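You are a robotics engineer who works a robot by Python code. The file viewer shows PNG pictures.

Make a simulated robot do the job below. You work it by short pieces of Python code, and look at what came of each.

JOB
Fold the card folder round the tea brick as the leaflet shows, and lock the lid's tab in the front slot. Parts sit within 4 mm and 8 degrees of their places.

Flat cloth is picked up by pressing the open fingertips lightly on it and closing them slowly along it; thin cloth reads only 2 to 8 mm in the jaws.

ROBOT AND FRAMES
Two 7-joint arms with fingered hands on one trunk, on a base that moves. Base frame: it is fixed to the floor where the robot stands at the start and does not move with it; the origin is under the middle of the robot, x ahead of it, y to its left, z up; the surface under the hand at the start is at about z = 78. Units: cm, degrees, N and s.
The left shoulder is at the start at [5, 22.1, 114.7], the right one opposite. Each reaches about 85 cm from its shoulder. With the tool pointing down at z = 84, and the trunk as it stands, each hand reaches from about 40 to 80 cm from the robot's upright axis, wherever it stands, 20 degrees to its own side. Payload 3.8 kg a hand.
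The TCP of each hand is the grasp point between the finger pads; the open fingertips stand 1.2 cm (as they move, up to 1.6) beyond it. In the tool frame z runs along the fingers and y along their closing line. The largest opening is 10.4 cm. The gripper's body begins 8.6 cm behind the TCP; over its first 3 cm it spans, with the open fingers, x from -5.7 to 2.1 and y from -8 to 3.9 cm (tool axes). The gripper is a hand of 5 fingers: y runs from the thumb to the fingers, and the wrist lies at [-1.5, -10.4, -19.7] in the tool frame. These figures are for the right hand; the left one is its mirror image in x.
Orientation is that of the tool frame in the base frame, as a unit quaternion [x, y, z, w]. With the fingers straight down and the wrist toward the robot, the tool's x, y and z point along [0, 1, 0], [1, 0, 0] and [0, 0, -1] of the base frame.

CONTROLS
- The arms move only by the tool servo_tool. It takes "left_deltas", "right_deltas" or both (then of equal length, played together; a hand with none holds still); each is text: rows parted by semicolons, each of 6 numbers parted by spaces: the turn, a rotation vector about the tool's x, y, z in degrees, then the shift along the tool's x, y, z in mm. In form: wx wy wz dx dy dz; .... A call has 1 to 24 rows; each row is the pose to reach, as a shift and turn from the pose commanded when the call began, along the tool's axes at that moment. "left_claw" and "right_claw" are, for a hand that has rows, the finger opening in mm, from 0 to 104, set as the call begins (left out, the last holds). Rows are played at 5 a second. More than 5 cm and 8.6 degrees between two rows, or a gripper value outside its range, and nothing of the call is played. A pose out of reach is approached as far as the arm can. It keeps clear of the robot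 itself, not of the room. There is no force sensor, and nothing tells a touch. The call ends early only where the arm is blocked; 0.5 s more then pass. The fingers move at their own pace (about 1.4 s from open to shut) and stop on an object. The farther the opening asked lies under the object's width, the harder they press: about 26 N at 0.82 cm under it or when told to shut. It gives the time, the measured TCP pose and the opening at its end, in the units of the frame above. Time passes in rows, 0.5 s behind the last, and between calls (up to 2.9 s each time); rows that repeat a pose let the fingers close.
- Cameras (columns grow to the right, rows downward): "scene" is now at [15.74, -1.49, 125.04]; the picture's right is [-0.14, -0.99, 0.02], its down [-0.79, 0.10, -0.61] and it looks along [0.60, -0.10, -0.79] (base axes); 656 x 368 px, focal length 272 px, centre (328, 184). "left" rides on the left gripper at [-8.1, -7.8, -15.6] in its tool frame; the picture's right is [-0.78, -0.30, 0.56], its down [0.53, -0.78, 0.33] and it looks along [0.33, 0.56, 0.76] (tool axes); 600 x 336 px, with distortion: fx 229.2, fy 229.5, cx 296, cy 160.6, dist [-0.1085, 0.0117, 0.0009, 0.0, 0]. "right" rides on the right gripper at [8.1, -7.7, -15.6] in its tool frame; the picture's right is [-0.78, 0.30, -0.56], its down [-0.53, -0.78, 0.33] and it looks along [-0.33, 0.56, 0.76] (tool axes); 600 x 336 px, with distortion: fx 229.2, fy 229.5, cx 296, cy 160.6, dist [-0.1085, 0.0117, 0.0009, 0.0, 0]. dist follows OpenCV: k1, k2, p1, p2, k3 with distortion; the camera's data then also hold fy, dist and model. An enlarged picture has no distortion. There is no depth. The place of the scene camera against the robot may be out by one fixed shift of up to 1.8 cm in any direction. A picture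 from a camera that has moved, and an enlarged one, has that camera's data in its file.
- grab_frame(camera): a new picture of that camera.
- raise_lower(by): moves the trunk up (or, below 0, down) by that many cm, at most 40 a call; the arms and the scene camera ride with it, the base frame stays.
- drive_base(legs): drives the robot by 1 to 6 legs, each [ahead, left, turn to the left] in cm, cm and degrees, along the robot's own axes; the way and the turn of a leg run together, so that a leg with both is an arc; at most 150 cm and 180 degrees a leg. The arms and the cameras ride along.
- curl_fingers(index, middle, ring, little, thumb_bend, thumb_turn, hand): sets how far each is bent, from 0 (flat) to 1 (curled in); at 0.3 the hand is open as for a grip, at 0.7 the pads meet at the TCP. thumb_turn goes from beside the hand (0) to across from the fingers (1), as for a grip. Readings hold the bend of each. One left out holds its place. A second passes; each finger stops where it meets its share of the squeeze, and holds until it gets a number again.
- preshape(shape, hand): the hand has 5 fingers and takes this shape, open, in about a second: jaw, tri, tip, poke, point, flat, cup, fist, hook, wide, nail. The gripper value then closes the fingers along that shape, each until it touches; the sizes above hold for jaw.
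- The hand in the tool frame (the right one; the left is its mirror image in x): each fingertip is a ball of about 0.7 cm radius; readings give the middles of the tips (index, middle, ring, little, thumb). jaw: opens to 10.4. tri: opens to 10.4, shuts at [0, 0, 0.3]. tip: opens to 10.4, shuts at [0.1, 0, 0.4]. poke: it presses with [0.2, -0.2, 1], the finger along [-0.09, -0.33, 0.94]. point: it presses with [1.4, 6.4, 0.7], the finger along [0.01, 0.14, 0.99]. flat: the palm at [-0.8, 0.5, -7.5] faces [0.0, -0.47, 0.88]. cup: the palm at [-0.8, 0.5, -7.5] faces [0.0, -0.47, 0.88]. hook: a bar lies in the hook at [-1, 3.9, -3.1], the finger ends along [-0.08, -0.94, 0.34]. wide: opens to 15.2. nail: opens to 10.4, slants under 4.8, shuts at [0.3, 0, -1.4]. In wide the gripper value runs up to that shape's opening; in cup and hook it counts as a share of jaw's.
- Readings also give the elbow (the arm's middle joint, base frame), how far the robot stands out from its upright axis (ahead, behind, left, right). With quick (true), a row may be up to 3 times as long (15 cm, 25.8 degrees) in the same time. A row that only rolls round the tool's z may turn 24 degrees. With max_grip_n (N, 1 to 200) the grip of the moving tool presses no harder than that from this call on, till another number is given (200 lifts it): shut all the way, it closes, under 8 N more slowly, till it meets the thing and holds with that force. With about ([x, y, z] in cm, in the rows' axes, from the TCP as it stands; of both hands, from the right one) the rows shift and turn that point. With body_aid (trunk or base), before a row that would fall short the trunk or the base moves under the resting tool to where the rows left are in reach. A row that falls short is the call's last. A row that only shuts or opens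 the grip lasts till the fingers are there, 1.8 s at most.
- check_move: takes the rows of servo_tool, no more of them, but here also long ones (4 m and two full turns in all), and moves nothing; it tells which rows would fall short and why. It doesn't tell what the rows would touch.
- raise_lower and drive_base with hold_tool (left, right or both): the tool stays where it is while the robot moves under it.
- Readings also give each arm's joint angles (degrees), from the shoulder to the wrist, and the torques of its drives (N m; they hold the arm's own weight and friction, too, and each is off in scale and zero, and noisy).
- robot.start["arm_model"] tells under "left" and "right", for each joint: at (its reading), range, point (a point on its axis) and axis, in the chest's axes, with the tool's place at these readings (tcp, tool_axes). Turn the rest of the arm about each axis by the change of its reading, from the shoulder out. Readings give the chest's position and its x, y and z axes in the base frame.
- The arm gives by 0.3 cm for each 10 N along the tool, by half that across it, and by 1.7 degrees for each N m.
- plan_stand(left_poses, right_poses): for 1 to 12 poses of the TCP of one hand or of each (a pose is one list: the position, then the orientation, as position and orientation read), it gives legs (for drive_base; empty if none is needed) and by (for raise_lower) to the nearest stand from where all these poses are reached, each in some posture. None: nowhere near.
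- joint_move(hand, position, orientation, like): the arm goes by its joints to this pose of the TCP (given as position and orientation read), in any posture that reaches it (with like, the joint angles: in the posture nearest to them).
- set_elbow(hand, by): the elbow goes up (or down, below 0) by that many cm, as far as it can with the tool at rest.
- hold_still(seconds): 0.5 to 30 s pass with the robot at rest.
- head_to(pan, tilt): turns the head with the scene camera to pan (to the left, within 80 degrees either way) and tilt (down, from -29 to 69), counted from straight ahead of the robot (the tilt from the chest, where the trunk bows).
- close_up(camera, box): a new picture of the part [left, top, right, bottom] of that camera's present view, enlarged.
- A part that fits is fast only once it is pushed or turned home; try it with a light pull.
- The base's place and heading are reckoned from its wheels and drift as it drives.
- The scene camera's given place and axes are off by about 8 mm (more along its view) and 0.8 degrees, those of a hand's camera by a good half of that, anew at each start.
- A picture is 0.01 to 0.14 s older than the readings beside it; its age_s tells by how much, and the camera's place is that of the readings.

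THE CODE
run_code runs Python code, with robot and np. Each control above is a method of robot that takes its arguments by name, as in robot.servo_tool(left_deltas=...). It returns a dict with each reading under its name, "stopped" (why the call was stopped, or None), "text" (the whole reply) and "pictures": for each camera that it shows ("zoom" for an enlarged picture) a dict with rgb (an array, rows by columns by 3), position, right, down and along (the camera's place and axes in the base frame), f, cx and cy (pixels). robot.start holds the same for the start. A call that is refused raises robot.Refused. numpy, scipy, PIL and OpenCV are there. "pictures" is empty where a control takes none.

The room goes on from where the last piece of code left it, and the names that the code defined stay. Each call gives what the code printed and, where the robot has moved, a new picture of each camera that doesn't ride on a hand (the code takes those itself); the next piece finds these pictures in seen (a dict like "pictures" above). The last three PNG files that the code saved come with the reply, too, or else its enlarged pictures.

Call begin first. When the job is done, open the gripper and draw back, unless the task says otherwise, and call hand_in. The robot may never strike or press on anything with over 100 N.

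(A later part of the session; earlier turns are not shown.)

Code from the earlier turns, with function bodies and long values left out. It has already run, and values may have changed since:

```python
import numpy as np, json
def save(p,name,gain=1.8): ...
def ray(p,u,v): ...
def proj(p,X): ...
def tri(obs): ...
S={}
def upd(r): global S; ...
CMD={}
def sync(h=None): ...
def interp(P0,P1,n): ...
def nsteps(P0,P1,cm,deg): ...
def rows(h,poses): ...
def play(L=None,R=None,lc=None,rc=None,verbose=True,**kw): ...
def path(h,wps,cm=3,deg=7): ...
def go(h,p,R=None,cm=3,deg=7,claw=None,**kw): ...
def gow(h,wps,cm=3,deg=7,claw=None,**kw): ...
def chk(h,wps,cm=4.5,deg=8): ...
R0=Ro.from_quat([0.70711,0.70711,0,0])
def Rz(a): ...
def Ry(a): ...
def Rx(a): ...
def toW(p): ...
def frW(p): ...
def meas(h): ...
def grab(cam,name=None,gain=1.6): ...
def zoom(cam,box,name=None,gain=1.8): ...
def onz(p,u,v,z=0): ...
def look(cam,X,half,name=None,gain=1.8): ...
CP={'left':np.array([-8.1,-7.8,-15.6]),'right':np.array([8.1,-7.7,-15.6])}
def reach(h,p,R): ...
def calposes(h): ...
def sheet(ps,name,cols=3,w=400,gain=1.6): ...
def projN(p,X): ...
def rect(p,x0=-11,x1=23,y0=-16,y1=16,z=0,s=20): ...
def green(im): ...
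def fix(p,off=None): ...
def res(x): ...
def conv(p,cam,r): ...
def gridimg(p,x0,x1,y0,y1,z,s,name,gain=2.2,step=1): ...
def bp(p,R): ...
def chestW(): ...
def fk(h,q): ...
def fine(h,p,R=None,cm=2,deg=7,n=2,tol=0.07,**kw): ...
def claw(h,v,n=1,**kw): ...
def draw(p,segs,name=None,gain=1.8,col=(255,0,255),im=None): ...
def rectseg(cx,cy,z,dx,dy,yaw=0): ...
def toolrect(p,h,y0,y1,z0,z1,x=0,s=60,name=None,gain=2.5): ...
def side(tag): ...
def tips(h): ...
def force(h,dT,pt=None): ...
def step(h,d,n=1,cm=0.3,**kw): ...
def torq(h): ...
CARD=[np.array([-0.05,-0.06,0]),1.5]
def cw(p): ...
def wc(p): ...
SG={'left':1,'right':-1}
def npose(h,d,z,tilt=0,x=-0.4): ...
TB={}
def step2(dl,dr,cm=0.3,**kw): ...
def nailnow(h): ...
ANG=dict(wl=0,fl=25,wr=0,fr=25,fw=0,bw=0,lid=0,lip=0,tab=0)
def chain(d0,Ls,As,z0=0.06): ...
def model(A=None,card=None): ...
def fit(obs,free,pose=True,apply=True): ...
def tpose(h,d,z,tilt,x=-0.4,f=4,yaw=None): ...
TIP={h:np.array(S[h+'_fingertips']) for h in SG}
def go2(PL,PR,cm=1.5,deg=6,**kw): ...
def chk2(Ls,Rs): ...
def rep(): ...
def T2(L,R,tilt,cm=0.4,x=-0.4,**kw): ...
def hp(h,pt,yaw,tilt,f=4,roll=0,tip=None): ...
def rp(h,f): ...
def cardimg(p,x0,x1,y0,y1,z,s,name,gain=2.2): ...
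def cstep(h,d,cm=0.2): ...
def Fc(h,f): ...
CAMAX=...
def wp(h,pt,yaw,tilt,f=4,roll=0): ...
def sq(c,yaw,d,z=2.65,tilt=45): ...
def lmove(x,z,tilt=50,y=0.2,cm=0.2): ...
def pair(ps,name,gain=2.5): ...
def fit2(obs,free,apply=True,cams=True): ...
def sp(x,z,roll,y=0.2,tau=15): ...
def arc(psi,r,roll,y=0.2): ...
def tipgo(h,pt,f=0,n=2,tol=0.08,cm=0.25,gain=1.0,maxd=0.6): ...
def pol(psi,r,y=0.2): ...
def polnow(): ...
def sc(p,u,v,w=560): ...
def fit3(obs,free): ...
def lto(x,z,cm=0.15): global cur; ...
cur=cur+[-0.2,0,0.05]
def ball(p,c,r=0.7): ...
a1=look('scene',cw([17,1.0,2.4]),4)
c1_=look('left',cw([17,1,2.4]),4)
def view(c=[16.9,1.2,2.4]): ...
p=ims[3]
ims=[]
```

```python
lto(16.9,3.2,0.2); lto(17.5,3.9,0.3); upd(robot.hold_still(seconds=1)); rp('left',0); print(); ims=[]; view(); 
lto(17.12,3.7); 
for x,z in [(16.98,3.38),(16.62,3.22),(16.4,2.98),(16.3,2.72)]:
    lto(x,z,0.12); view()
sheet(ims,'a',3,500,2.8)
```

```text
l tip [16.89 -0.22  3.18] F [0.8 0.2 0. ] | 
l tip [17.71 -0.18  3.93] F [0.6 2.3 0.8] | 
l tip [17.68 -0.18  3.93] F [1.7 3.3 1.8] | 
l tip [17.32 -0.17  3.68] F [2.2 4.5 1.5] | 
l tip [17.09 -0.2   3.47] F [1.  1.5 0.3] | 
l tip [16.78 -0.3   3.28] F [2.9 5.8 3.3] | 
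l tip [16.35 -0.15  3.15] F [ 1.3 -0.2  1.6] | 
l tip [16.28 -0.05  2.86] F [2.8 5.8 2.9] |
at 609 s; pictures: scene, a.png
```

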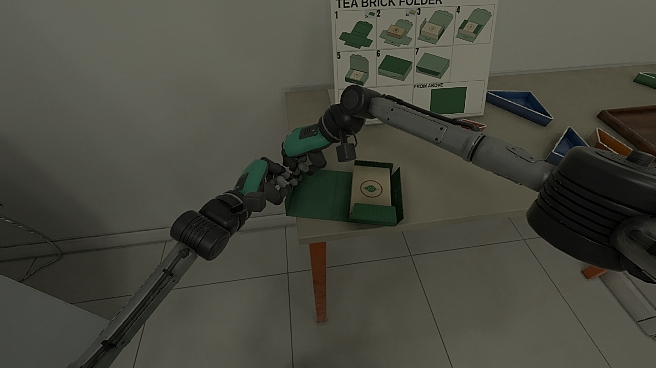

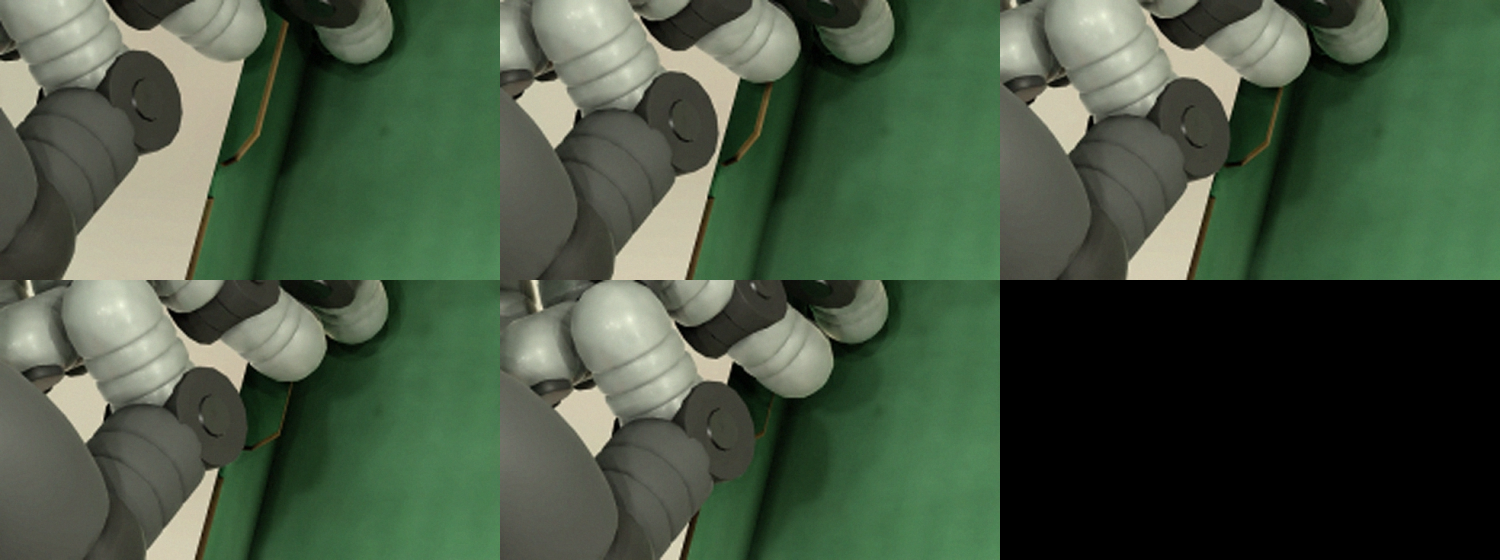

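```python
lto(16.3,3.9,0.3); lto(18.6,4.0,0.5)
a1=look('scene',cw([17,1.0,2.4]),4); c1_=look('left',cw([17,1,2.4]),4)
pair([a1,c1_],'a',2.7)
```

```text
l tip [16.34 -0.17  3.78] F [0.6 1.1 0.6] | 
l tip [18.58 -0.23  4.01] F [ 0.5  0.2 -0.3] |
at 612 s; pictures: scene, a.png
```

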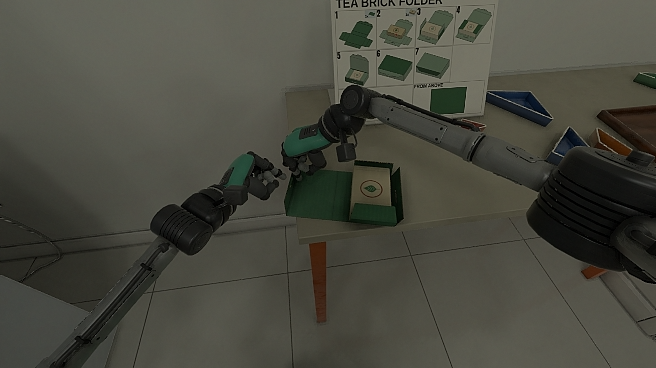

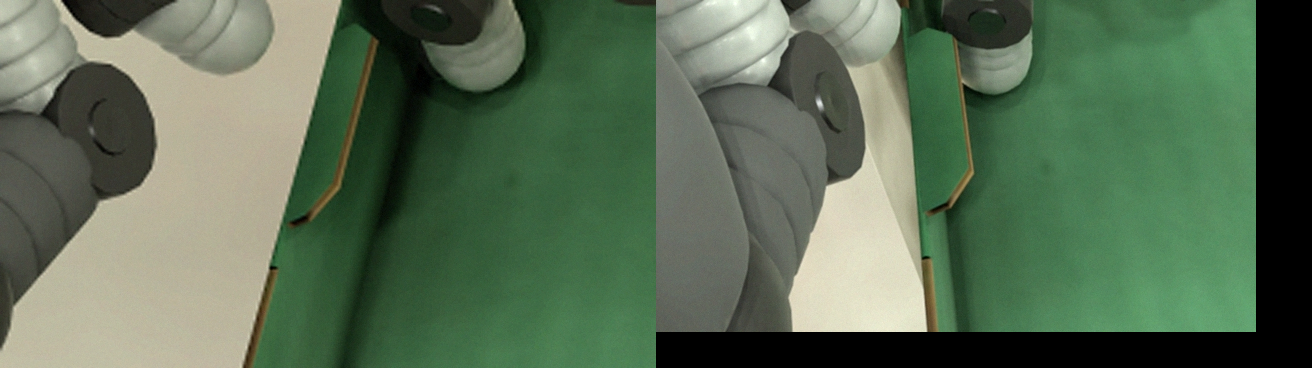

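```python
ANG.update(lip=75,tab=70)
fit3([(a1,'Bl4',290,225),(a1,'Bl5',310,217),(a1,'Bl6',338,186),(a1,'Br6',375,42),(c1_,'Bl4',927-656,214),(c1_,'Bl5',949-656,207),(c1_,'Bl6',972-656,172),(c1_,'Br6',955-656,43)],['lip','tab'])
a2=look('scene',cw([17,3.5,1.2]),7); pair([a2,draw(a2,model()[1],None,2.6)],'a',2.7)
```

```text
{'lip': np.float64(72.2), 'tab': np.float64(74.2)} [-0.03 -0.06  0.04  0.08] maxres 0.06
at 612 s; pictures: a.png
```

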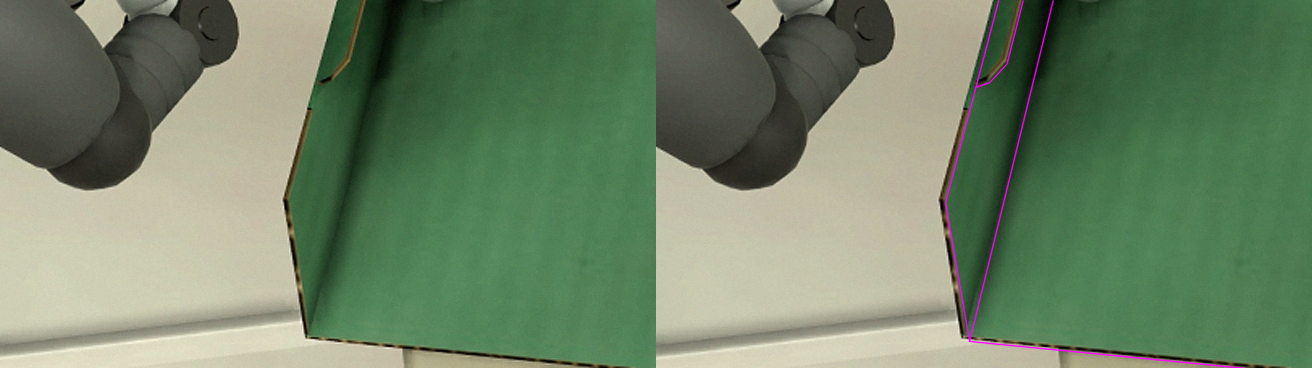

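```python
lto(17.0,3.8,0.4); ims=[]
for x,z in [(16.92,3.3),(16.72,3.02),(16.62,2.78),(16.6,2.58)]:
    lto(x,z,0.12); view()
sheet(ims,'a',2,560,2.8)
```

```text
l tip [17.11 -0.21  3.68] F [0.5 0.1 0.1] | 
l tip [16.96 -0.4   3.39] F [1.  3.  0.7] | 
l tip [16.86 -0.23  3.18] F [2.2 4.4 2.2] | 
l tip [16.64 -0.24  2.84] F [3.1 4.7 3.3] | 
l tip [16.66 -0.32  2.63] F [1.4 0.5 1.7] |
at 617 s; pictures: scene, a.png
```

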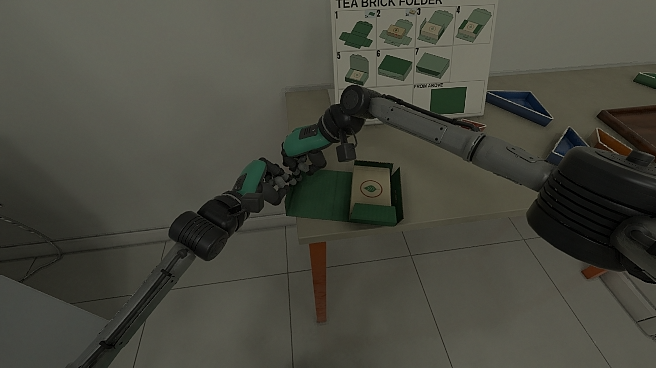

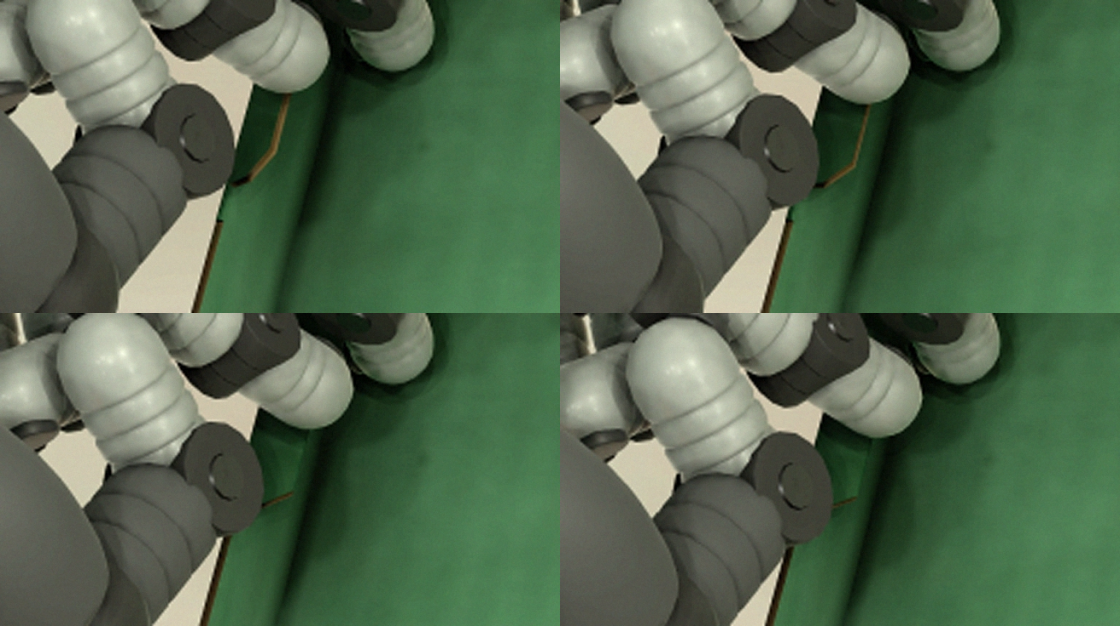

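```python
lto(16.6,3.8,0.3); lto(18.6,4.0,0.5)
a1=look('scene',cw([17,1.0,2.4]),4); c1_=look('left',cw([17,1,2.4]),4)
pair([a1,c1_],'a',2.7)
```

```text
l tip [16.5  -0.31  3.94] F [2.4 3.5 1.5] | 
l tip [18.69 -0.36  4.05] F [1.1 4.7 1.3] |
at 619 s; pictures: scene, a.png
```

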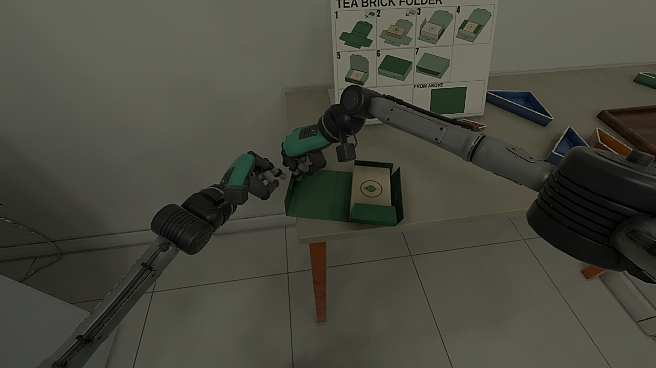

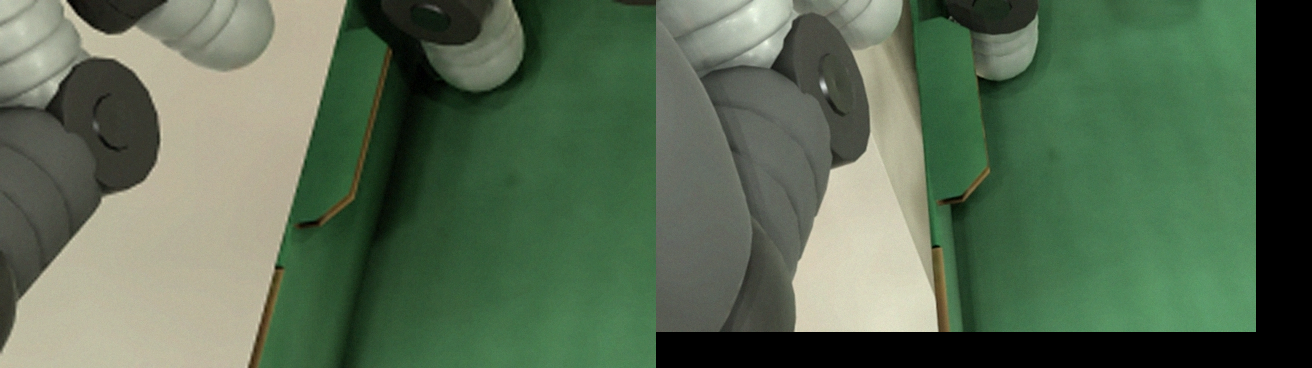

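```python
CARD[0]=cw([0.08,0,0]); ANG.update(lip=75,tab=85)
fit3([(a1,'Bl4',296,227),(a1,'Bl5',320,224),(a1,'Bl6',353,195),(a1,'Br6',389,50),(c1_,'Bl4',938-656,202),(c1_,'Bl5',964-656,201),(c1_,'Bl6',989-656,169)],['lip','tab'])
cstep('left',[4,0,1],cm=1); sync('left')
cstep('right',[-0.3,0,0.6],cm=0.3); cstep('right',[-3,0,1.5],cm=0.8); sync('right')
def campose(h,campos,R): return np.array(campos)-R.apply(CP[h]),R
def camview(h,campos,R,target):
    d=R.inv().apply(np.array(target)-campos); c=CAMAX[h]@d; return 296+229*c[0]/c[2],160+229*c[1]/c[2]
# hand pointing ahead-left, nearly level
best=[]
for yaw in (0,15,30,45):
  for tilt in (40,50,60,70):
    for roll in (0,20,40,60):
        R=Rz(yaw)*Rx(-roll)*Ry(-tilt)*R0; cp=cw([16.5,22,5]); P,_=campose('left',cp,R); u,v=camview('left',cp,R,cw([16.7,0,1.5]))
        if 330<u<540 and 60<v<290 and P[1]>24: best.append((yaw,tilt,roll,round(u),round(v),P.round(0).tolist()))
print(best)
```

```text
{'lip': np.float64(78.0), 'tab': np.float64(79.0)} [-0.06 -0.02  0.05 -0.07] maxres 0.06
[(0, 40, 0, 371, 82, [-5.0, 27.0, -2.0]), (0, 40, 20, 361, 96, [-5.0, 24.0, -4.0]), (0, 50, 0, 397, 118, [-4.0, 27.0, 1.0]), (0, 50, 20, 386, 131, [-4.0, 25.0, -2.0]), (0, 60, 0, 423, 155, [-3.0, 27.0, 4.0]), (0, 60, 20, 412, 168, [-3.0, 26.0, 1.0]), (0, 60, 40, 397, 176, [-3.0, 25.0, -1.0]), (0, 70, 0, 454, 195, [-3.0, 27.0, 7.0]), (0, 70, 20, 441, 209, [-3.0, 27.0, 4.0]), (0, 70, 40, 425, 217, [-3.0, 27.0, 1.0]), (0, 70, 60, 406, 219, [-3.0, 25.0, -1.0]), (15, 40, 20, 435, 76, [-6.0, 28.0, -4.0]), (15, 40, 40, 417, 111, [-6.0, 25.0, -6.0]), (15, 50, 0, 469, 75, [-6.0, 31.0, 1.0]), (15, 50, 20, 464, 115, [-6.0, 30.0, -2.0]), (15, 50, 40, 445, 149, [-5.0, 27.0, -3.0]), (15, 50, 60, 418, 175, [-4.0, 24.0, -4.0]), (15, 60, 0, 502, 114, [-6.0, 32.0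, 4.0]), (15, 60, 20, 498, 155, [-6.0, 31.0, 1.0]), (15, 60, 40, 479, 191, [-5.0, 29.0, -1.0]), (15, 60, 60, 448, 216, [-5.0, 27.0, -3.0]), (15, 70, 40, 521, 240, [-6.0, 31.0, 1.0]), (15, 70, 60, 485, 267, [-5.0, 29.0, -1.0]), (30, 40, 40, 505, 122, [-8.0, 29.0, -6.0]), (30, 40, 60, 458, 172, [-6.0, 25.0, -5.0]), (30, 50, 60, 495, 217, [-6.0, 28.0, -4.0])]
at 623 s; pictures: scene
```

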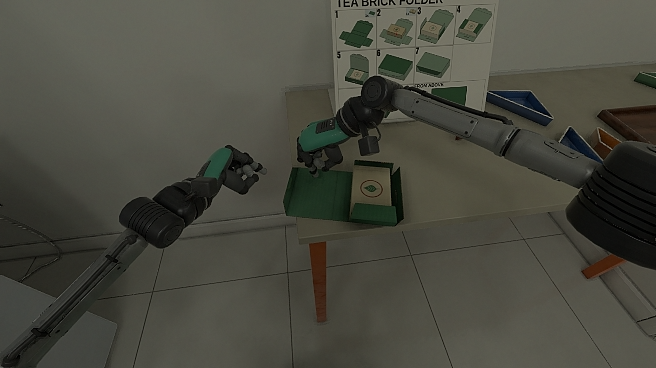

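```python
Rv=Rz(-4)*Ry(-58)*R0; Pv=campose('left',cw([16.6,17,4.5]),Rv); print(Pv[0],chk('left',[Pv])['text'][:160])
gow('left',[(np.array([3,28,7.]),CMD['left'][1]),Pv],cm=2,deg=6)
c=look('left',cw([16.6,2,1.5]),4.5); K,sg=model()
pair([c,draw(c,sg,None,2.4)],'a',2.4); print(wc(c['position']))
```

```text
[ 2.36 25.64  2.85] every row is in reach
left fingertips at the last pose, as now bent (base frame): [[61.3, 35.1, 80.8], [57.4, 37.5, 83.1], [57.0, 39.3, 83.2], [56.8, 40.6, 83.3
left at [ 2.43 25.57  3.05] err [ 0.07 -0.07  0.2 ] rot 0.5 open 0.0
[16.98 16.98  4.81]
at 627 s; pictures: scene, a.png
```

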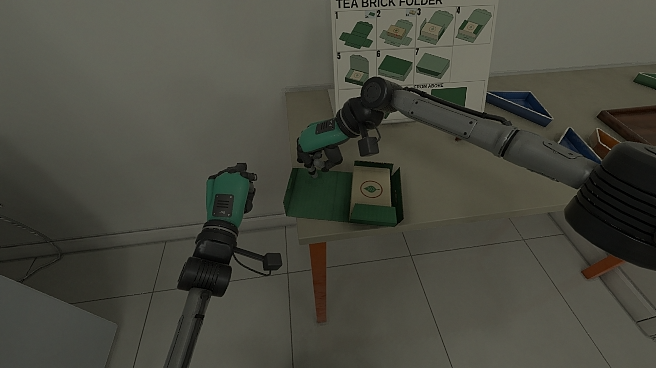

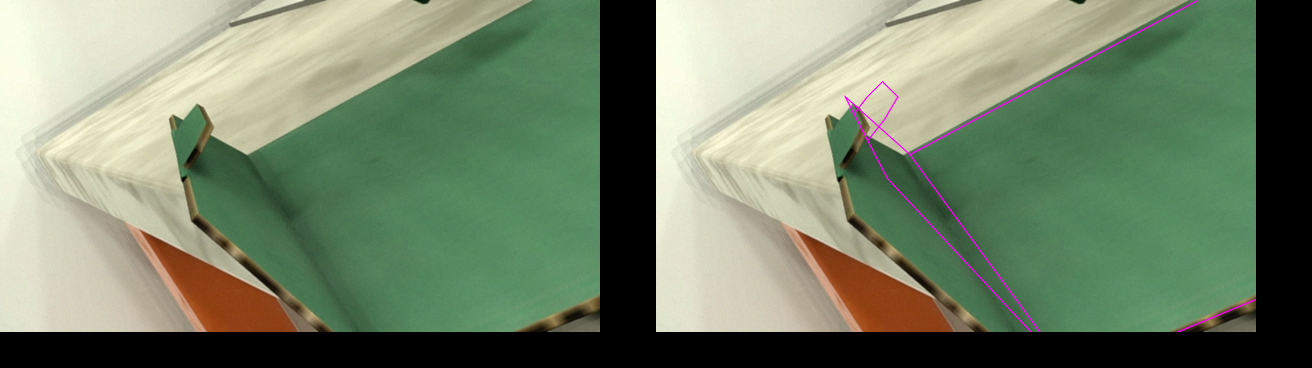

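```python
fit3([(c,'Br2',249,155),(c,'Br3',172,117),(c,'Bl3',196,217),(c,'Bl4',188,166),(c,'Bl6',212,127),(c,'Br6',201,106)],['lip','tab'])
upd(robot.hold_still(seconds=15))
c2=look('left',cw([16.6,2,1.5]),4.5); a2=look('scene',cw([17,2,1.2]),8); K,sg=model()
pair([draw(c2,sg,None,2.4),draw(a2,sg,None,2.4)],'a',2.4)
```

```text
{'lip': np.float64(63.9), 'tab': np.float64(90.8)} [-0.   -0.   -0.04  0.04] maxres 0.08
at 642 s; pictures: scene, a.png
```

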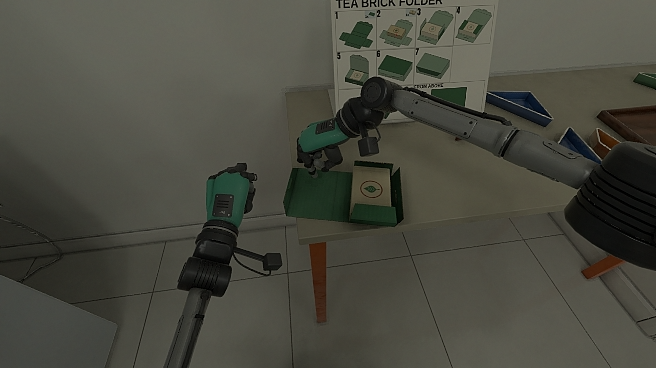

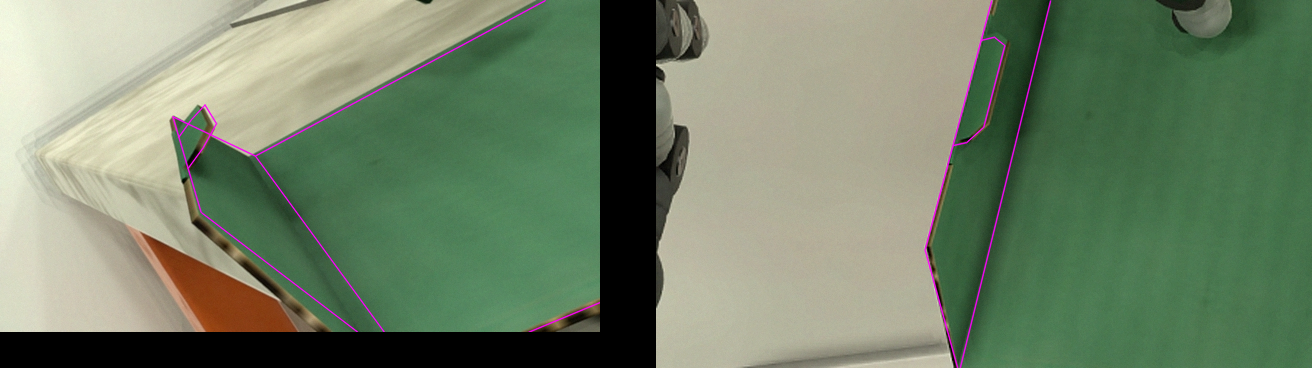

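```python
for h in SG: TIP[h]=np.array(S[h+'_fingertips'])
sync(); go('right',*hp('right',[11.4,0.8,1.8],0,25,0),cm=1); fine('right',*hp('right',[11.4,0.8,1.25],0,25,0),cm=0.8); TB['right']=torq('right')
for i in range(8):
    step('right',[0,0,-0.15]); F=Fc('right',0)
    if F[2]>7: break
rp('right',0)
gow('left',[sp(24,2.5,45),sp(20.5,1.8,45)],cm=1.5); fine('left',*arc(38,3.1,45,y=-0.2),cm=0.5); TB['left']=torq('left')
def lipfold(psimax):
    T=np.arange(42,psimax+0.1,4); T[-1]=psimax
    P=[arc(t,np.interp(t,[42,100],[2.3,1.85]),np.interp(t,[42,100],[45,18]),y=-0.2) for t in T]
    play(L=P+[P[-1]]*3,verbose=False); rp('left',0); rp('right',0); print(polnow())
    p=look('scene',cw([16.3,3,1.2]),7)
    play(L=P[::-2]+[arc(38,3.2,45,y=-0.2),arc(30,5,45,y=-0.2)],verbose=False); sync('left')
    return p,look('scene',cw([16.3,3,1.2]),7)
p1,p2=lipfold(100)
A=dict(ANG); A['lip']=120; B=dict(ANG); B['lip']=82
pair([draw(p1,model(A)[1],None,2.5),draw(p2,model(B)[1],None,2.5)],'a')
```

```text
right at [ 0.39 11.89  2.19] err [0.1  0.13 0.12] rot 0.4 open 0.0
right at [ 0.28 11.8   1.5 ] err [-0.01  0.03 -0.02] rot 0.2 open 0.0
r tip [11.56  0.92  0.51] F [-3.4  0.7  9.5] | left at [ 1.31 21.18  1.62] err [-0.16 -0.08 -0.19] rot 0.4 open 0.0
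left at [ 1.64 20.05  1.86] err [-0.1   0.11 -0.12] rot 0.5 open 0.0
l tip [16.58 -0.22  1.91] F [ 2.5 -0.4  1.2] | r tip [11.62  0.76  0.56] F [-3.2  1.   7.5] | psi 96 r 1.86
at 660 s; pictures: scene, a.png
```

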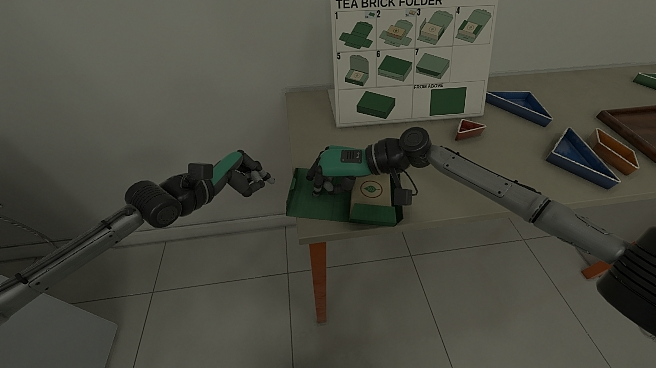

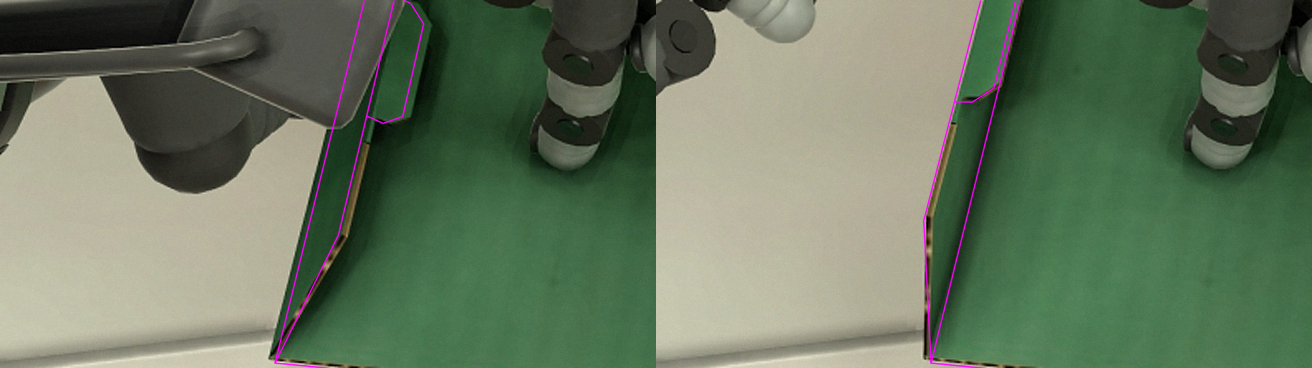

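```python
cstep('right',[0,0,2.5],cm=0.5); sync('right')
gow('left',[(np.array([3,28,6.]),CMD['left'][1]),Pv],cm=2,deg=6)
ANG['lip']=86
c=look('left',cw([16.4,3,1.2]),5.5); a2=look('scene',cw([16.3,3,1.2]),7); K,sg=model()
pair([c,a2,draw(c,sg,None,2.4),draw(a2,sg,None,2.4)],'a',2.4)
```

```text
left at [ 2.05 25.54  2.95] err [-0.31 -0.11  0.1 ] rot 0.2 open 0.0
at 665 s; pictures: scene, a.png
```

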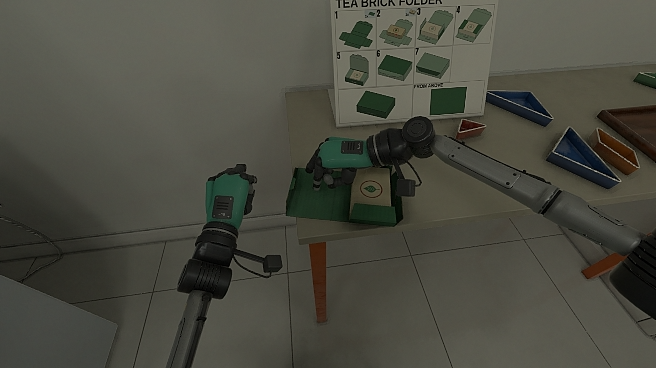

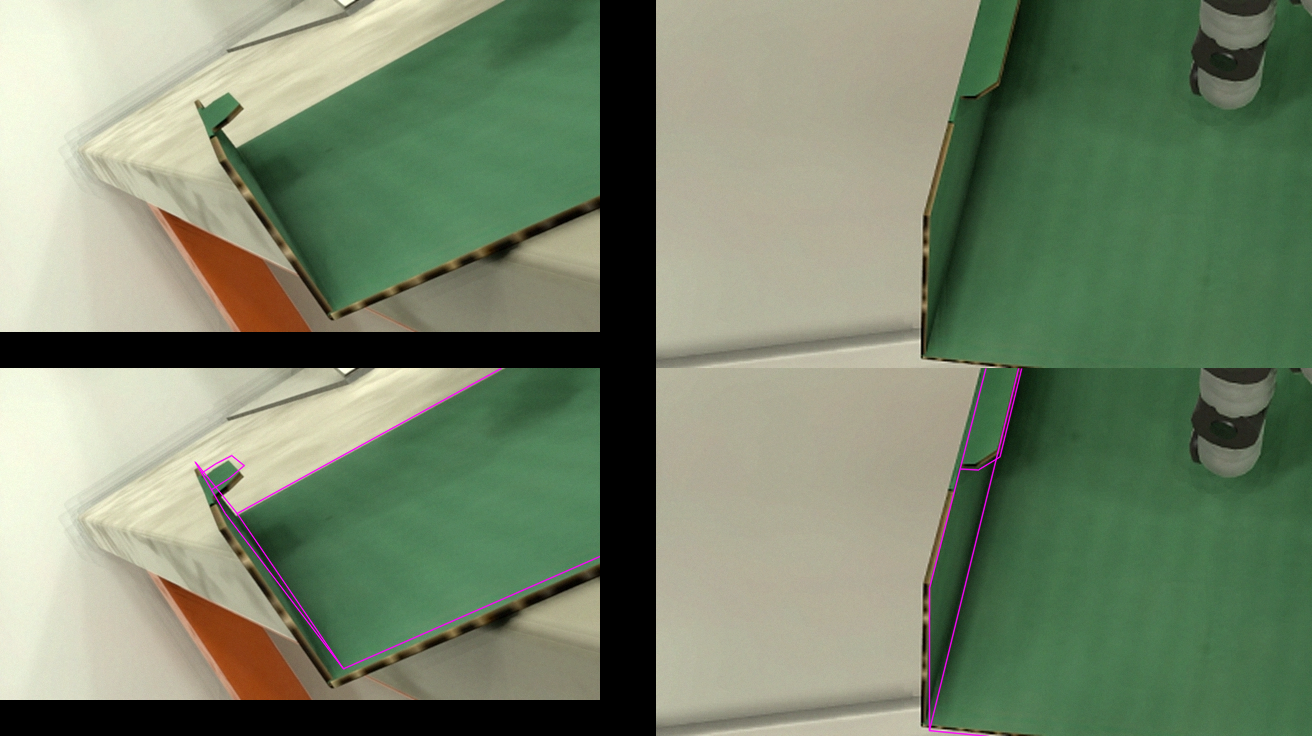

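```python
CARD[0]=cw([0.05,0,0]); ANG.update(lip=86,tab=91)
for h in SG: TIP[h]=np.array(S[h+'_fingertips'])
sync(); gow('right',[hp('right',[11,0.8,8],0,22,0),hp('right',[-1.2,0.3,9],0,20,0),hp('right',[-1.2,0.3,5.5],0,20,0)],cm=1.5)
fine('right',*hp('right',[-1.2,0.3,4.25],0,20,0),cm=0.6); TB['right']=torq('right')
for i in range(6):
    step('right',[0,0,-0.15]); F=Fc('right',0)
    if F[2]>3.5: break
rp('right',0)
def ev(a): return np.array([np.cos(np.radians(a)),np.sin(np.radians(a))])
def lidpt(al,be,t=9.2): return np.array([4.11,0.06])+3.47*ev(al)+t*ev(al+be)
gow('left',[sp(25,2,50,y=1.5),sp(20,-0.6,55,y=1.5)],cm=1.5); fine('left',*sp(18,-0.65,55,y=1.5),cm=0.5); TB['left']=torq('left')
def ph1(al,be):
    ab=al+be; n=max(-55,ab-90); t=9.2-0.7*np.radians(max(0,ab-35)); b=lidpt(al,be,t)+0.7*ev(n)
    return sp(b[0],b[1],55,y=1.5)
ims=[]
gow('left',[sp(17.2,-0.55,55,y=1.5),ph1(5,4),ph1(15,9)],cm=0.3,verbose=False); rp('left',0); rp('right',0); print(); ims.append(look('scene',cw([8,2,3]),16))
gow('left',[ph1(22,12),ph1(30,14),ph1(40,17)],cm=0.5,verbose=False); rp('left',0); rp('right',0); print(); ims.append(look('scene',cw([8,2,4]),16))
sheet(ims,'a',2,656,2.3)
```

```text
right at [-0.67 -0.82  5.54] err [-0.21 -0.   -0.18] rot 0.4 open 0.0
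right at [-0.42 -0.57  4.62] err [0.04 0.25 0.15] rot 0.4 open 0.0
r tip [-0.79  0.19  3.6 ] F [-0.9  0.8  4.6] | left at [ 0.58 21.06 -0.85] err [ 0.11  0.13 -0.12] rot 0.2 open 0.0
left at [ 0.29 19.09 -0.65] err [0.03 0.14 0.13] rot 0.3 open 0.0
l tip [16.55  1.55  4.15] F [ 0.6 -0.3 -0.3] | r tip [-0.74  0.17  3.61] F [0.1 0.3 4.7] | 
l tip [12.44  1.36  9.37] F [3.  1.3 0.8] | r tip [-0.74  0.08  3.66] F [-1.   0.7  6. ] |
at 685 s; pictures: scene, a.png
```

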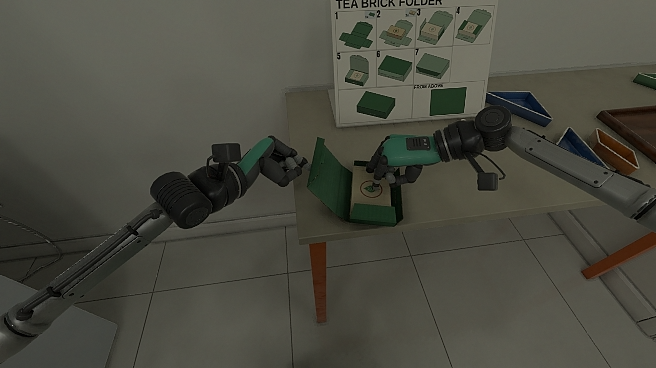

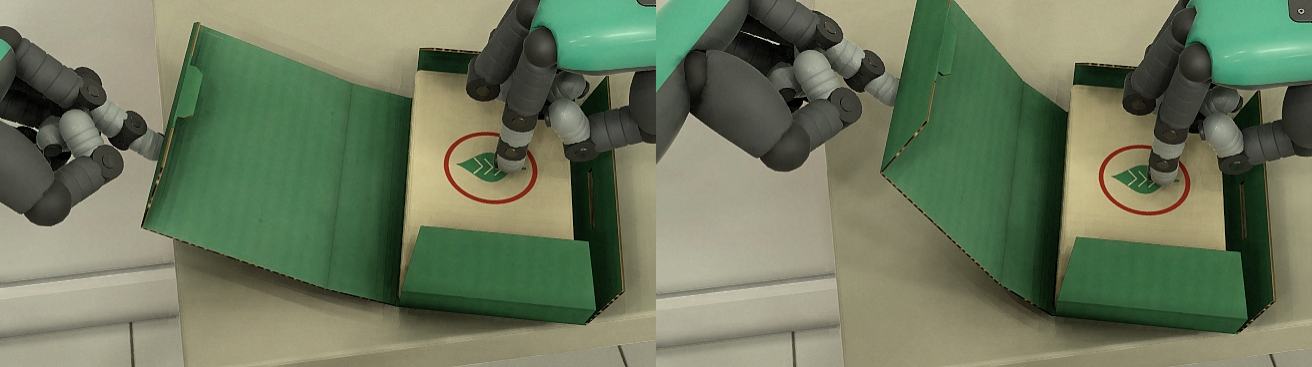

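```python
cstep('right',[0,0,2.5],cm=0.6); sync('right'); gow('right',[hp('right',[-5,0,10],0,25,0),hp('right',[-16,0,10],0,30,0)],cm=2)
def ph2(al,be,y=1.0):
    ab=al+be; roll=float(np.clip(170-ab,10,55)); t=9.2-0.7*np.radians(ab-35-(55-roll)); b=lidpt(al,be,t)+0.7*ev(ab-90)
    return sp(b[0],b[1],roll,y=y)
print(chk('left',[ph2(70,25),ph2(70,60),ph2(64,98)])['text'][:120])
ims=[]
for seg in [[(50,19),(60,21),(70,24)],[(71,32),(71,40)],[(71,48),(70,56)],[(70,63),(69,70)]]:
    gow('left',[ph2(*s) for s in seg],cm=0.5,deg=3,verbose=False); rp('left',0); print(); ims.append(look('scene',cw([2,3,5]),14))
sheet(ims,'a',2,656,2.3)
```

```text
right at [ -1.6  -15.5   10.09] err [ 0.1   0.11 -0.1 ] rot 0.4 open 0.0
every row is in reach
left fingertips at the last pose, as now bent (base frame): [[51.5, 10.3, 84.4], [50.6, 12.7, 88.9
l tip [ 5.76  0.72 11.65] F [5.3 2.  0.5] | 
l tip [ 3.14  0.78 11.39] F [6.6 3.1 1.4] | 
l tip [ 1.32  0.73 10.5 ] F [6.6 2.9 2.2] | 
l tip [0.   0.79 9.21] F [ 2.  -2.1 -0.8] |
at 698 s; pictures: scene, a.png
```

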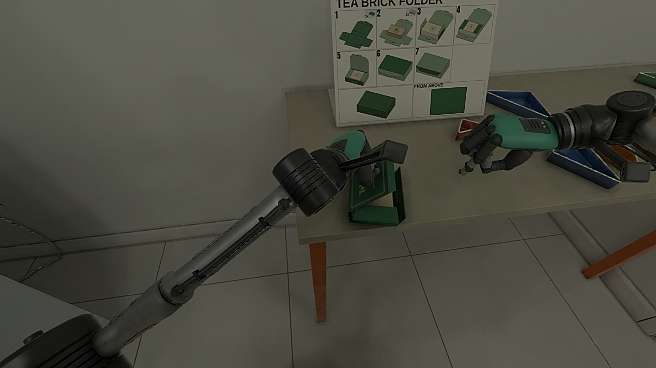

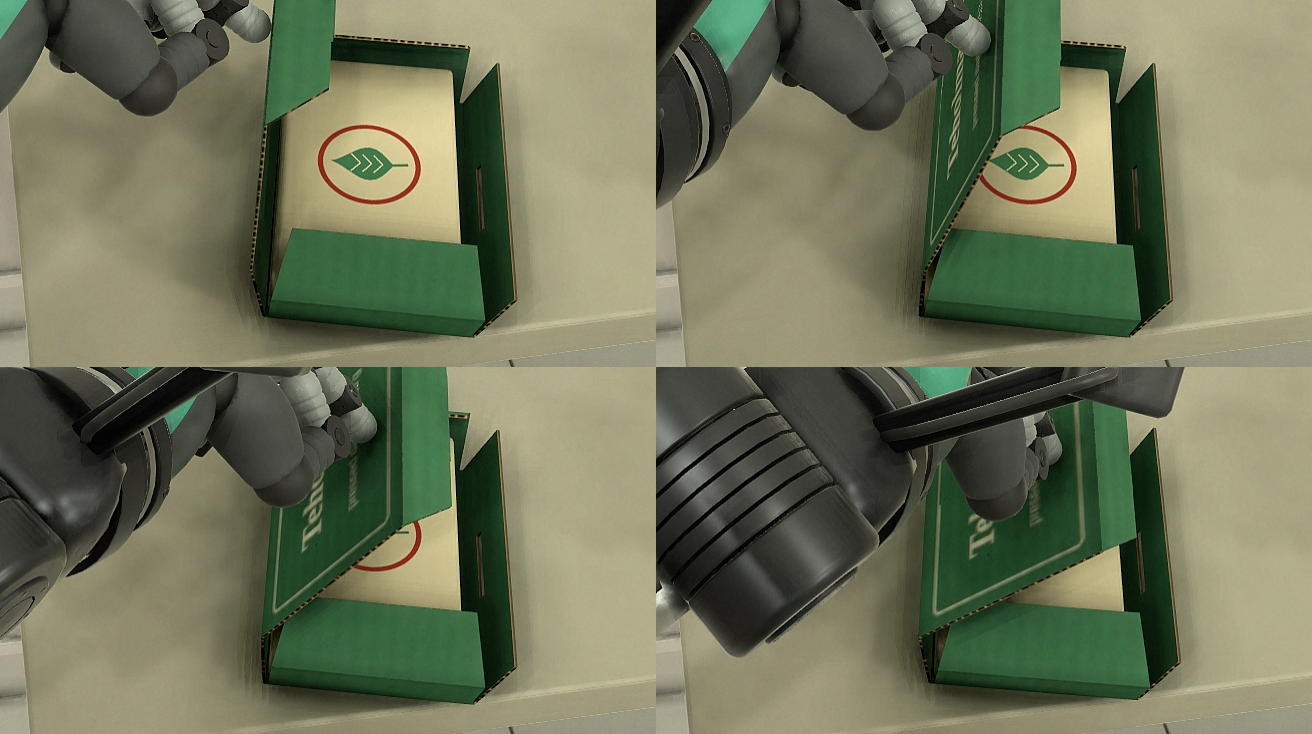

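```python
p=ims[3]; ANG.update(bw=85,lid=55)
o=lambda k,u,v:(p,k,u-656,v-368)
fit([o('Bl1',919,636),o('Bl2',1100,552),o('Bl3',1134,537),o('Bl0',923,683),o('fwl',1180,663),o('fwr',1156,430),o('lf1',1147,679),o('lf2',1140,612),o('fl0',1140,698)],['bw','lid','lip','fw','wl','fl'])
K,sg=model(); draw(p,sg+[ball(p,tips('left')[0])],'a',2.3); print(wc(tips('left')[0]),wc(K['Bl2']),wc(K['Bl6']))
```

```text
card [array([-0.18,  0.38,  0.  ]), np.float64(84.95155375978155)] {'bw': np.float64(79.7), 'lid': np.float64(54.2), 'lip': np.float64(86.9), 'fw': np.float64(66.4), 'wl': np.float64(72.5), 'fl': np.float64(49.0)} res [-0.01  0.04 -0.   -0.05  0.02  0.03  0.22 -0.05  0.02  0.03 -0.02 -0.04 -0.03  0.03  0.07 -0.03 -0.26  0.05]
[0.17 0.96 9.21] [-1.64  6.74 10.11] [-2.81  1.3   8.07]
at 698 s; pictures: a.png
```

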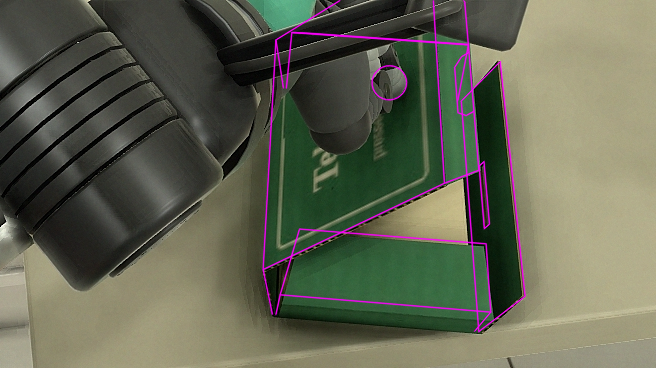

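```python
def ph3(al,be,t,roll,y=1.0):
    b=lidpt(al,be,t)+0.7*ev(al+be-90); return sp(b[0],b[1],roll,y=y)
ims=[]
for seg in [[(79,63,7.2,28),(77,73,7.1,22)],[(75,81,7.1,18),(73,88,7.0,15)]]:
    gow('left',[ph3(*s) for s in seg],cm=0.4,deg=3,verbose=False); rp('left',0); print(); ims.append(look('scene',cw([0,3,4]),12)); ims.append(look('right',cw([-1,2,3]),13))
gow('left',[ph3(78,68,7.1,22),ph3(78,45,7.2,35),sp(7,11,45,y=1),sp(14,12,45,y=1)],cm=0.8,deg=4,verbose=False); sync('left')
ims.append(look('scene',cw([1,3,4]),13)); ims.append(look('right',cw([-1,2,4]),14))
pair(ims,'a',2.3)
```

```text
l tip [-0.5   0.86  7.64] F [ 0.6 -2.9 -0.8] | 
l tip [-0.93  0.72  6.35] F [ 0.2 -3.6 -1.9] |
at 706 s; pictures: scene, a.png
```

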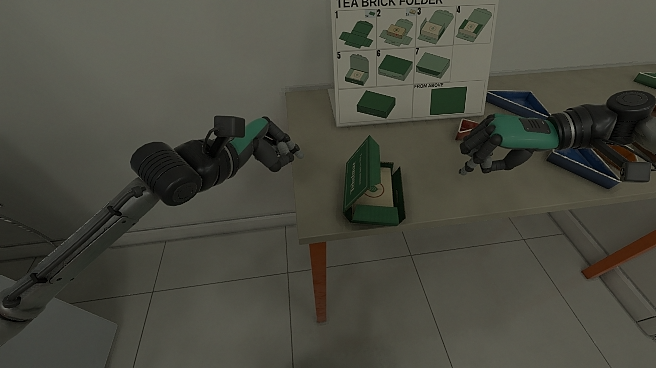

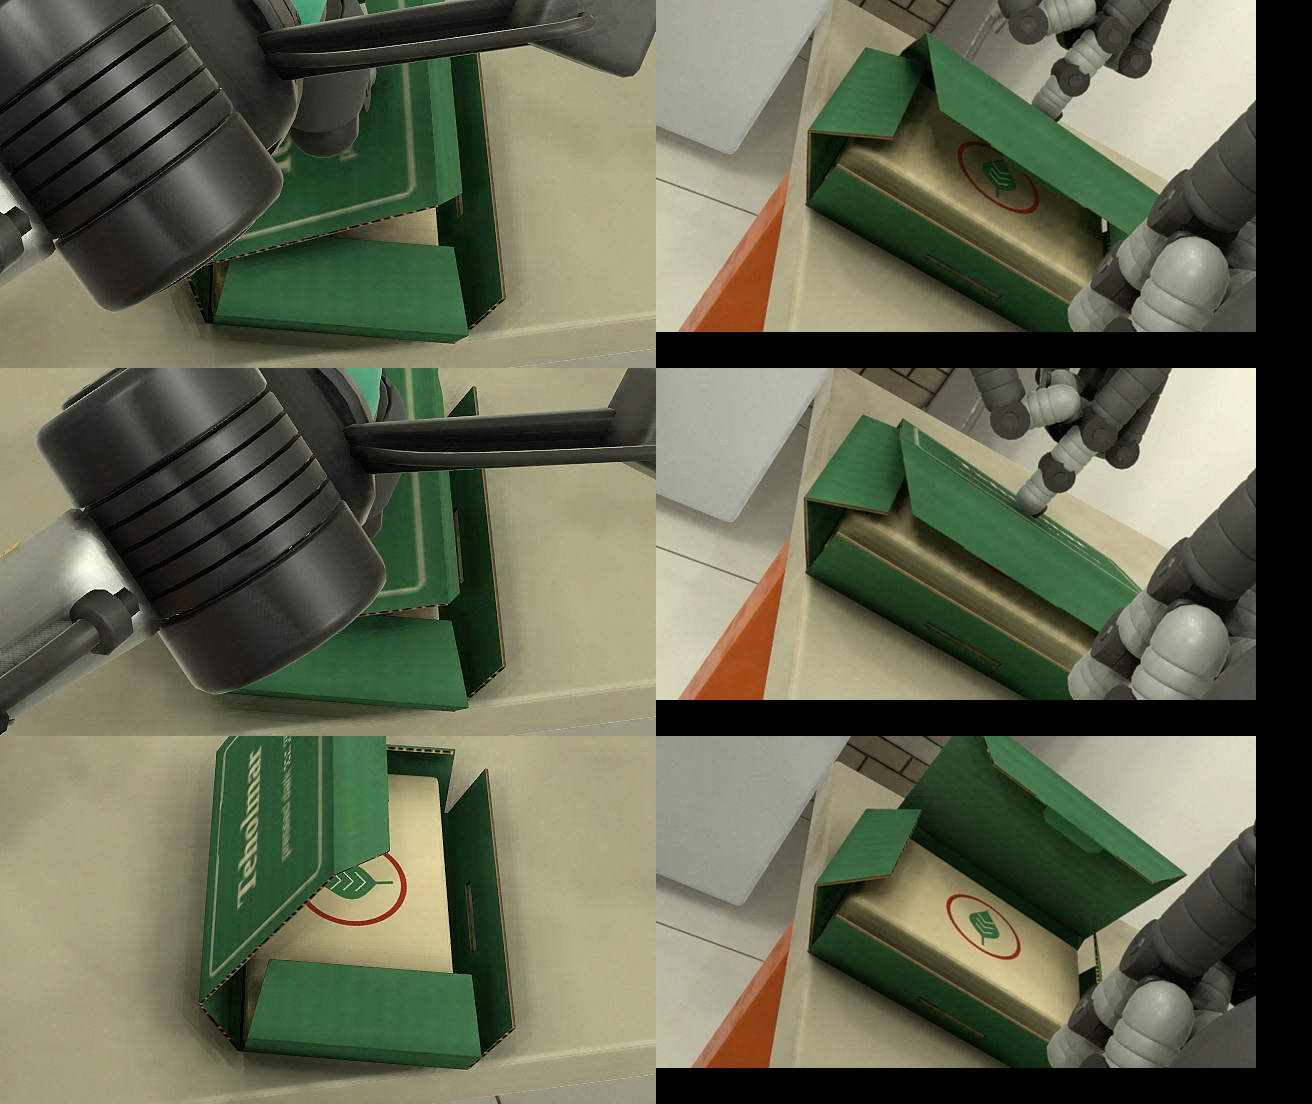

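```python
p=ims[4]; q=ims[5]; ANG.update(bw=55,lid=65,wl=70,fl=70,fw=70)
o=lambda k,u,v:(p,k,u,v-736); o2=lambda k,u,v:(q,k,u-656,v-736)
fit([o('Bl0',243,1050),o('Bl1',199,1004),o('Bl2',334,876),o('Bl3',389,851),o('fwl',515,1029),o('fwr',487,769),o('lb1',247,1037),o('lb2',269,960),o('lf2',470,975),o('lf1',480,1057),o('lf0',469,1068)],['bw','lid','lip','fw','wl','fl'])
K,sg=model(); bs=[[K['kfl'],K['kfr'],K['kbr'],K['kbl'],K['kfl']]]
pair([draw(p,sg+bs,None,2.3),draw(q,sg+bs,None,2.2)],'a'); print('brick',wc(onz(q,984-656,926-736,3.1)))
upd(robot.preshape(shape='jaw',hand='left')); claw('left',55,14); sync()
for h in SG: TIP[h]=np.array(S[h+'_fingertips'])
print(TIP['left'].tolist())
def LH(al,tau,y=4.5,t=2.2,gap=0.0):
    b=np.array([4.11,0.06])+t*ev(al)+(0.76+gap)*ev(al-90); return hp('left',[b[0],y,b[1]],180,tau)
def RH(x,z,y=5.6,roll=42,tau=20):
    R=Rz(CARD[1])*Rz(-90)*Rx(roll)*Ry(-tau)*R0
    return cw([x,y,z])-R.apply(TIP['right'][0]),R
print(chk2([LH(56,72,gap=3),LH(56,72),LH(92,45),LH(92,30),LH(92,16)],[RH(-10,5),RH(-7,2.4),RH(-5.2,2.4),RH(-5.2,2.4),RH(-5.2,2.4)]))
```

```text
card [array([-0.28,  0.18,  0.  ]), np.float64(84.88886189659439)] {'bw': np.float64(58.4), 'lid': np.float64(57.8), 'lip': np.float64(85.4), 'fw': np.float64(70.9), 'wl': np.float64(66.2), 'fl': np.float64(85.2)} res [-0.06 -0.01  0.02  0.02 -0.04 -0.01  0.03  0.03 -0.01 -0.04  0.02 -0.01  0.1   0.02  0.01 -0.03 -0.01  0.02  0.11 -0.   -0.17  0.02]
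brick [0.07 0.22 3.1 ]
left at [ 0.07 15.03 11.96] err [ 0.   -0.02 -0.01] rot 0.1 open 5.46
[[-0.59, 3.43, 0.44], [1.11, 3.35, 0.43], [2.71, 3.55, 0.09], [4.25, 3.74, -1.2], [-0.01, -3.52, 0.33]]
every row is in reach
left fingertips at the last pose, as now bent (base frame): [[47.4, 11.0, 82.1], [49.0, 10.5, 82.1], [50.5, 10.0, 82.4], [52.0, 9.7, 83.7], [50.1, 17.2, 80.3]]
right fingertips at the last pose, as now bent (base frame): [[45.8, 7.9, 80.5], [42.6, 4.8, 83.1], [41.6, 3.5, 82.5], [40.9, 2.4, 82.1], [43.3, 6.1, 83.7]]
at 711 s; pictures: scene, a.png
```

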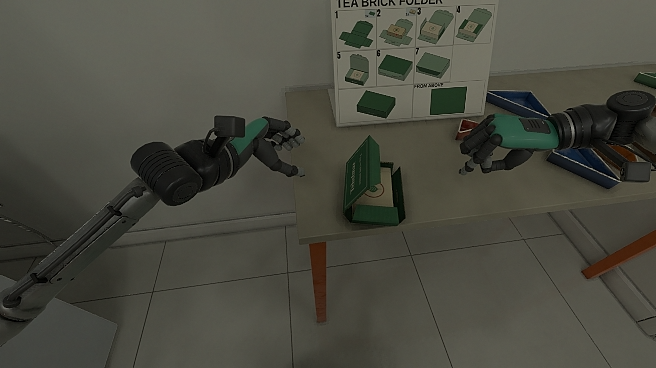

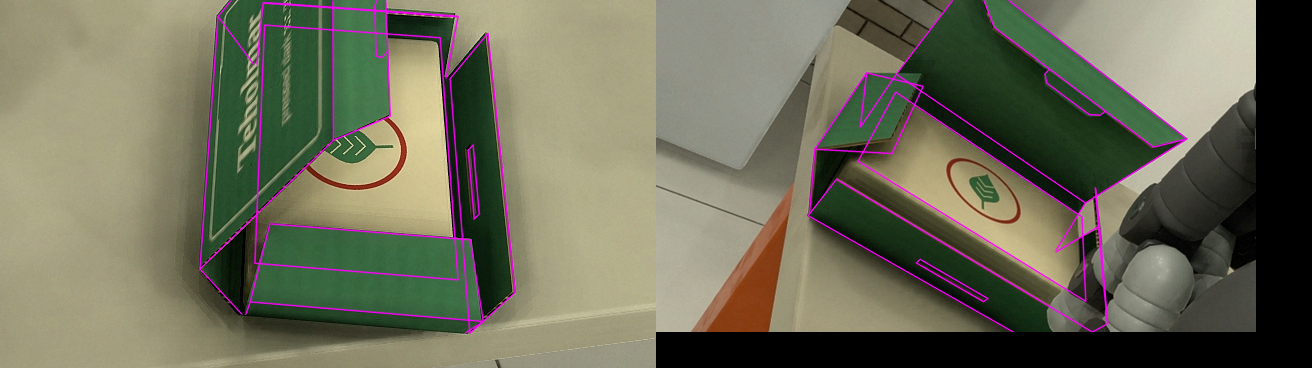

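```python
ANG.update(wl=70,fl=73)
def LH(al,tau,y=5.2,t=2.25,gap=0.0):
    b=np.array([4.11,0.06])+t*ev(al)+(0.76+gap)*ev(al-90); return hp('left',[b[0],y,b[1]],180,tau)
def RW_(a,t,gap=0.0,y=5.9):
    b=t*ev(a)+(0.74+gap)*ev(a-90); return RH(-4.87-b[0],0.06+b[1],y,38,20)
gow('left',[hp('left',[15,4,9],180,55),hp('left',[11,5.2,3],180,68)],cm=1.5,deg=6); fine('left',*hp('left',[7.6,5.2,1.75],180,68),cm=0.8)
gow('right',[RH(-14,8,5,30),RH(-9.5,3.2,5.9,38)],cm=1.5,deg=6); fine('right',*RW_(71,2.35,0.5),cm=0.6)
for h in SG: TB[h]=torq(h)
rp('left',4); rp('right',0); print()
def views(c=[-1,5,3],hs=10):
    return [look('scene',cw(c),hs),look('right',cw([-5,3,2.5]),7),look('left',cw([0,6.5,3]),9)]
pair(views(),'a',2.3)
```

```text
left at [-4.49 10.68  6.4 ] err [0.07 0.09 0.01] rot 0.1 open 5.46
left at [-4.92  7.07  5.02] err [-0.05 -0.14 -0.12] rot 0.5 open 5.46
right at [-7.14 -9.14  3.33] err [-0.03  0.04  0.08] rot 0.3 open 0.0
right at [-6.93 -6.37  1.66] err [-0.06  0.13 -0.27] rot 0.2 open 0.0
l tip [7.44 5.24 1.63] F [0. 0. 0.] | r tip [-6.69  5.98  1.61] F [0. 0. 0.] |
at 725 s; pictures: scene, a.png
```

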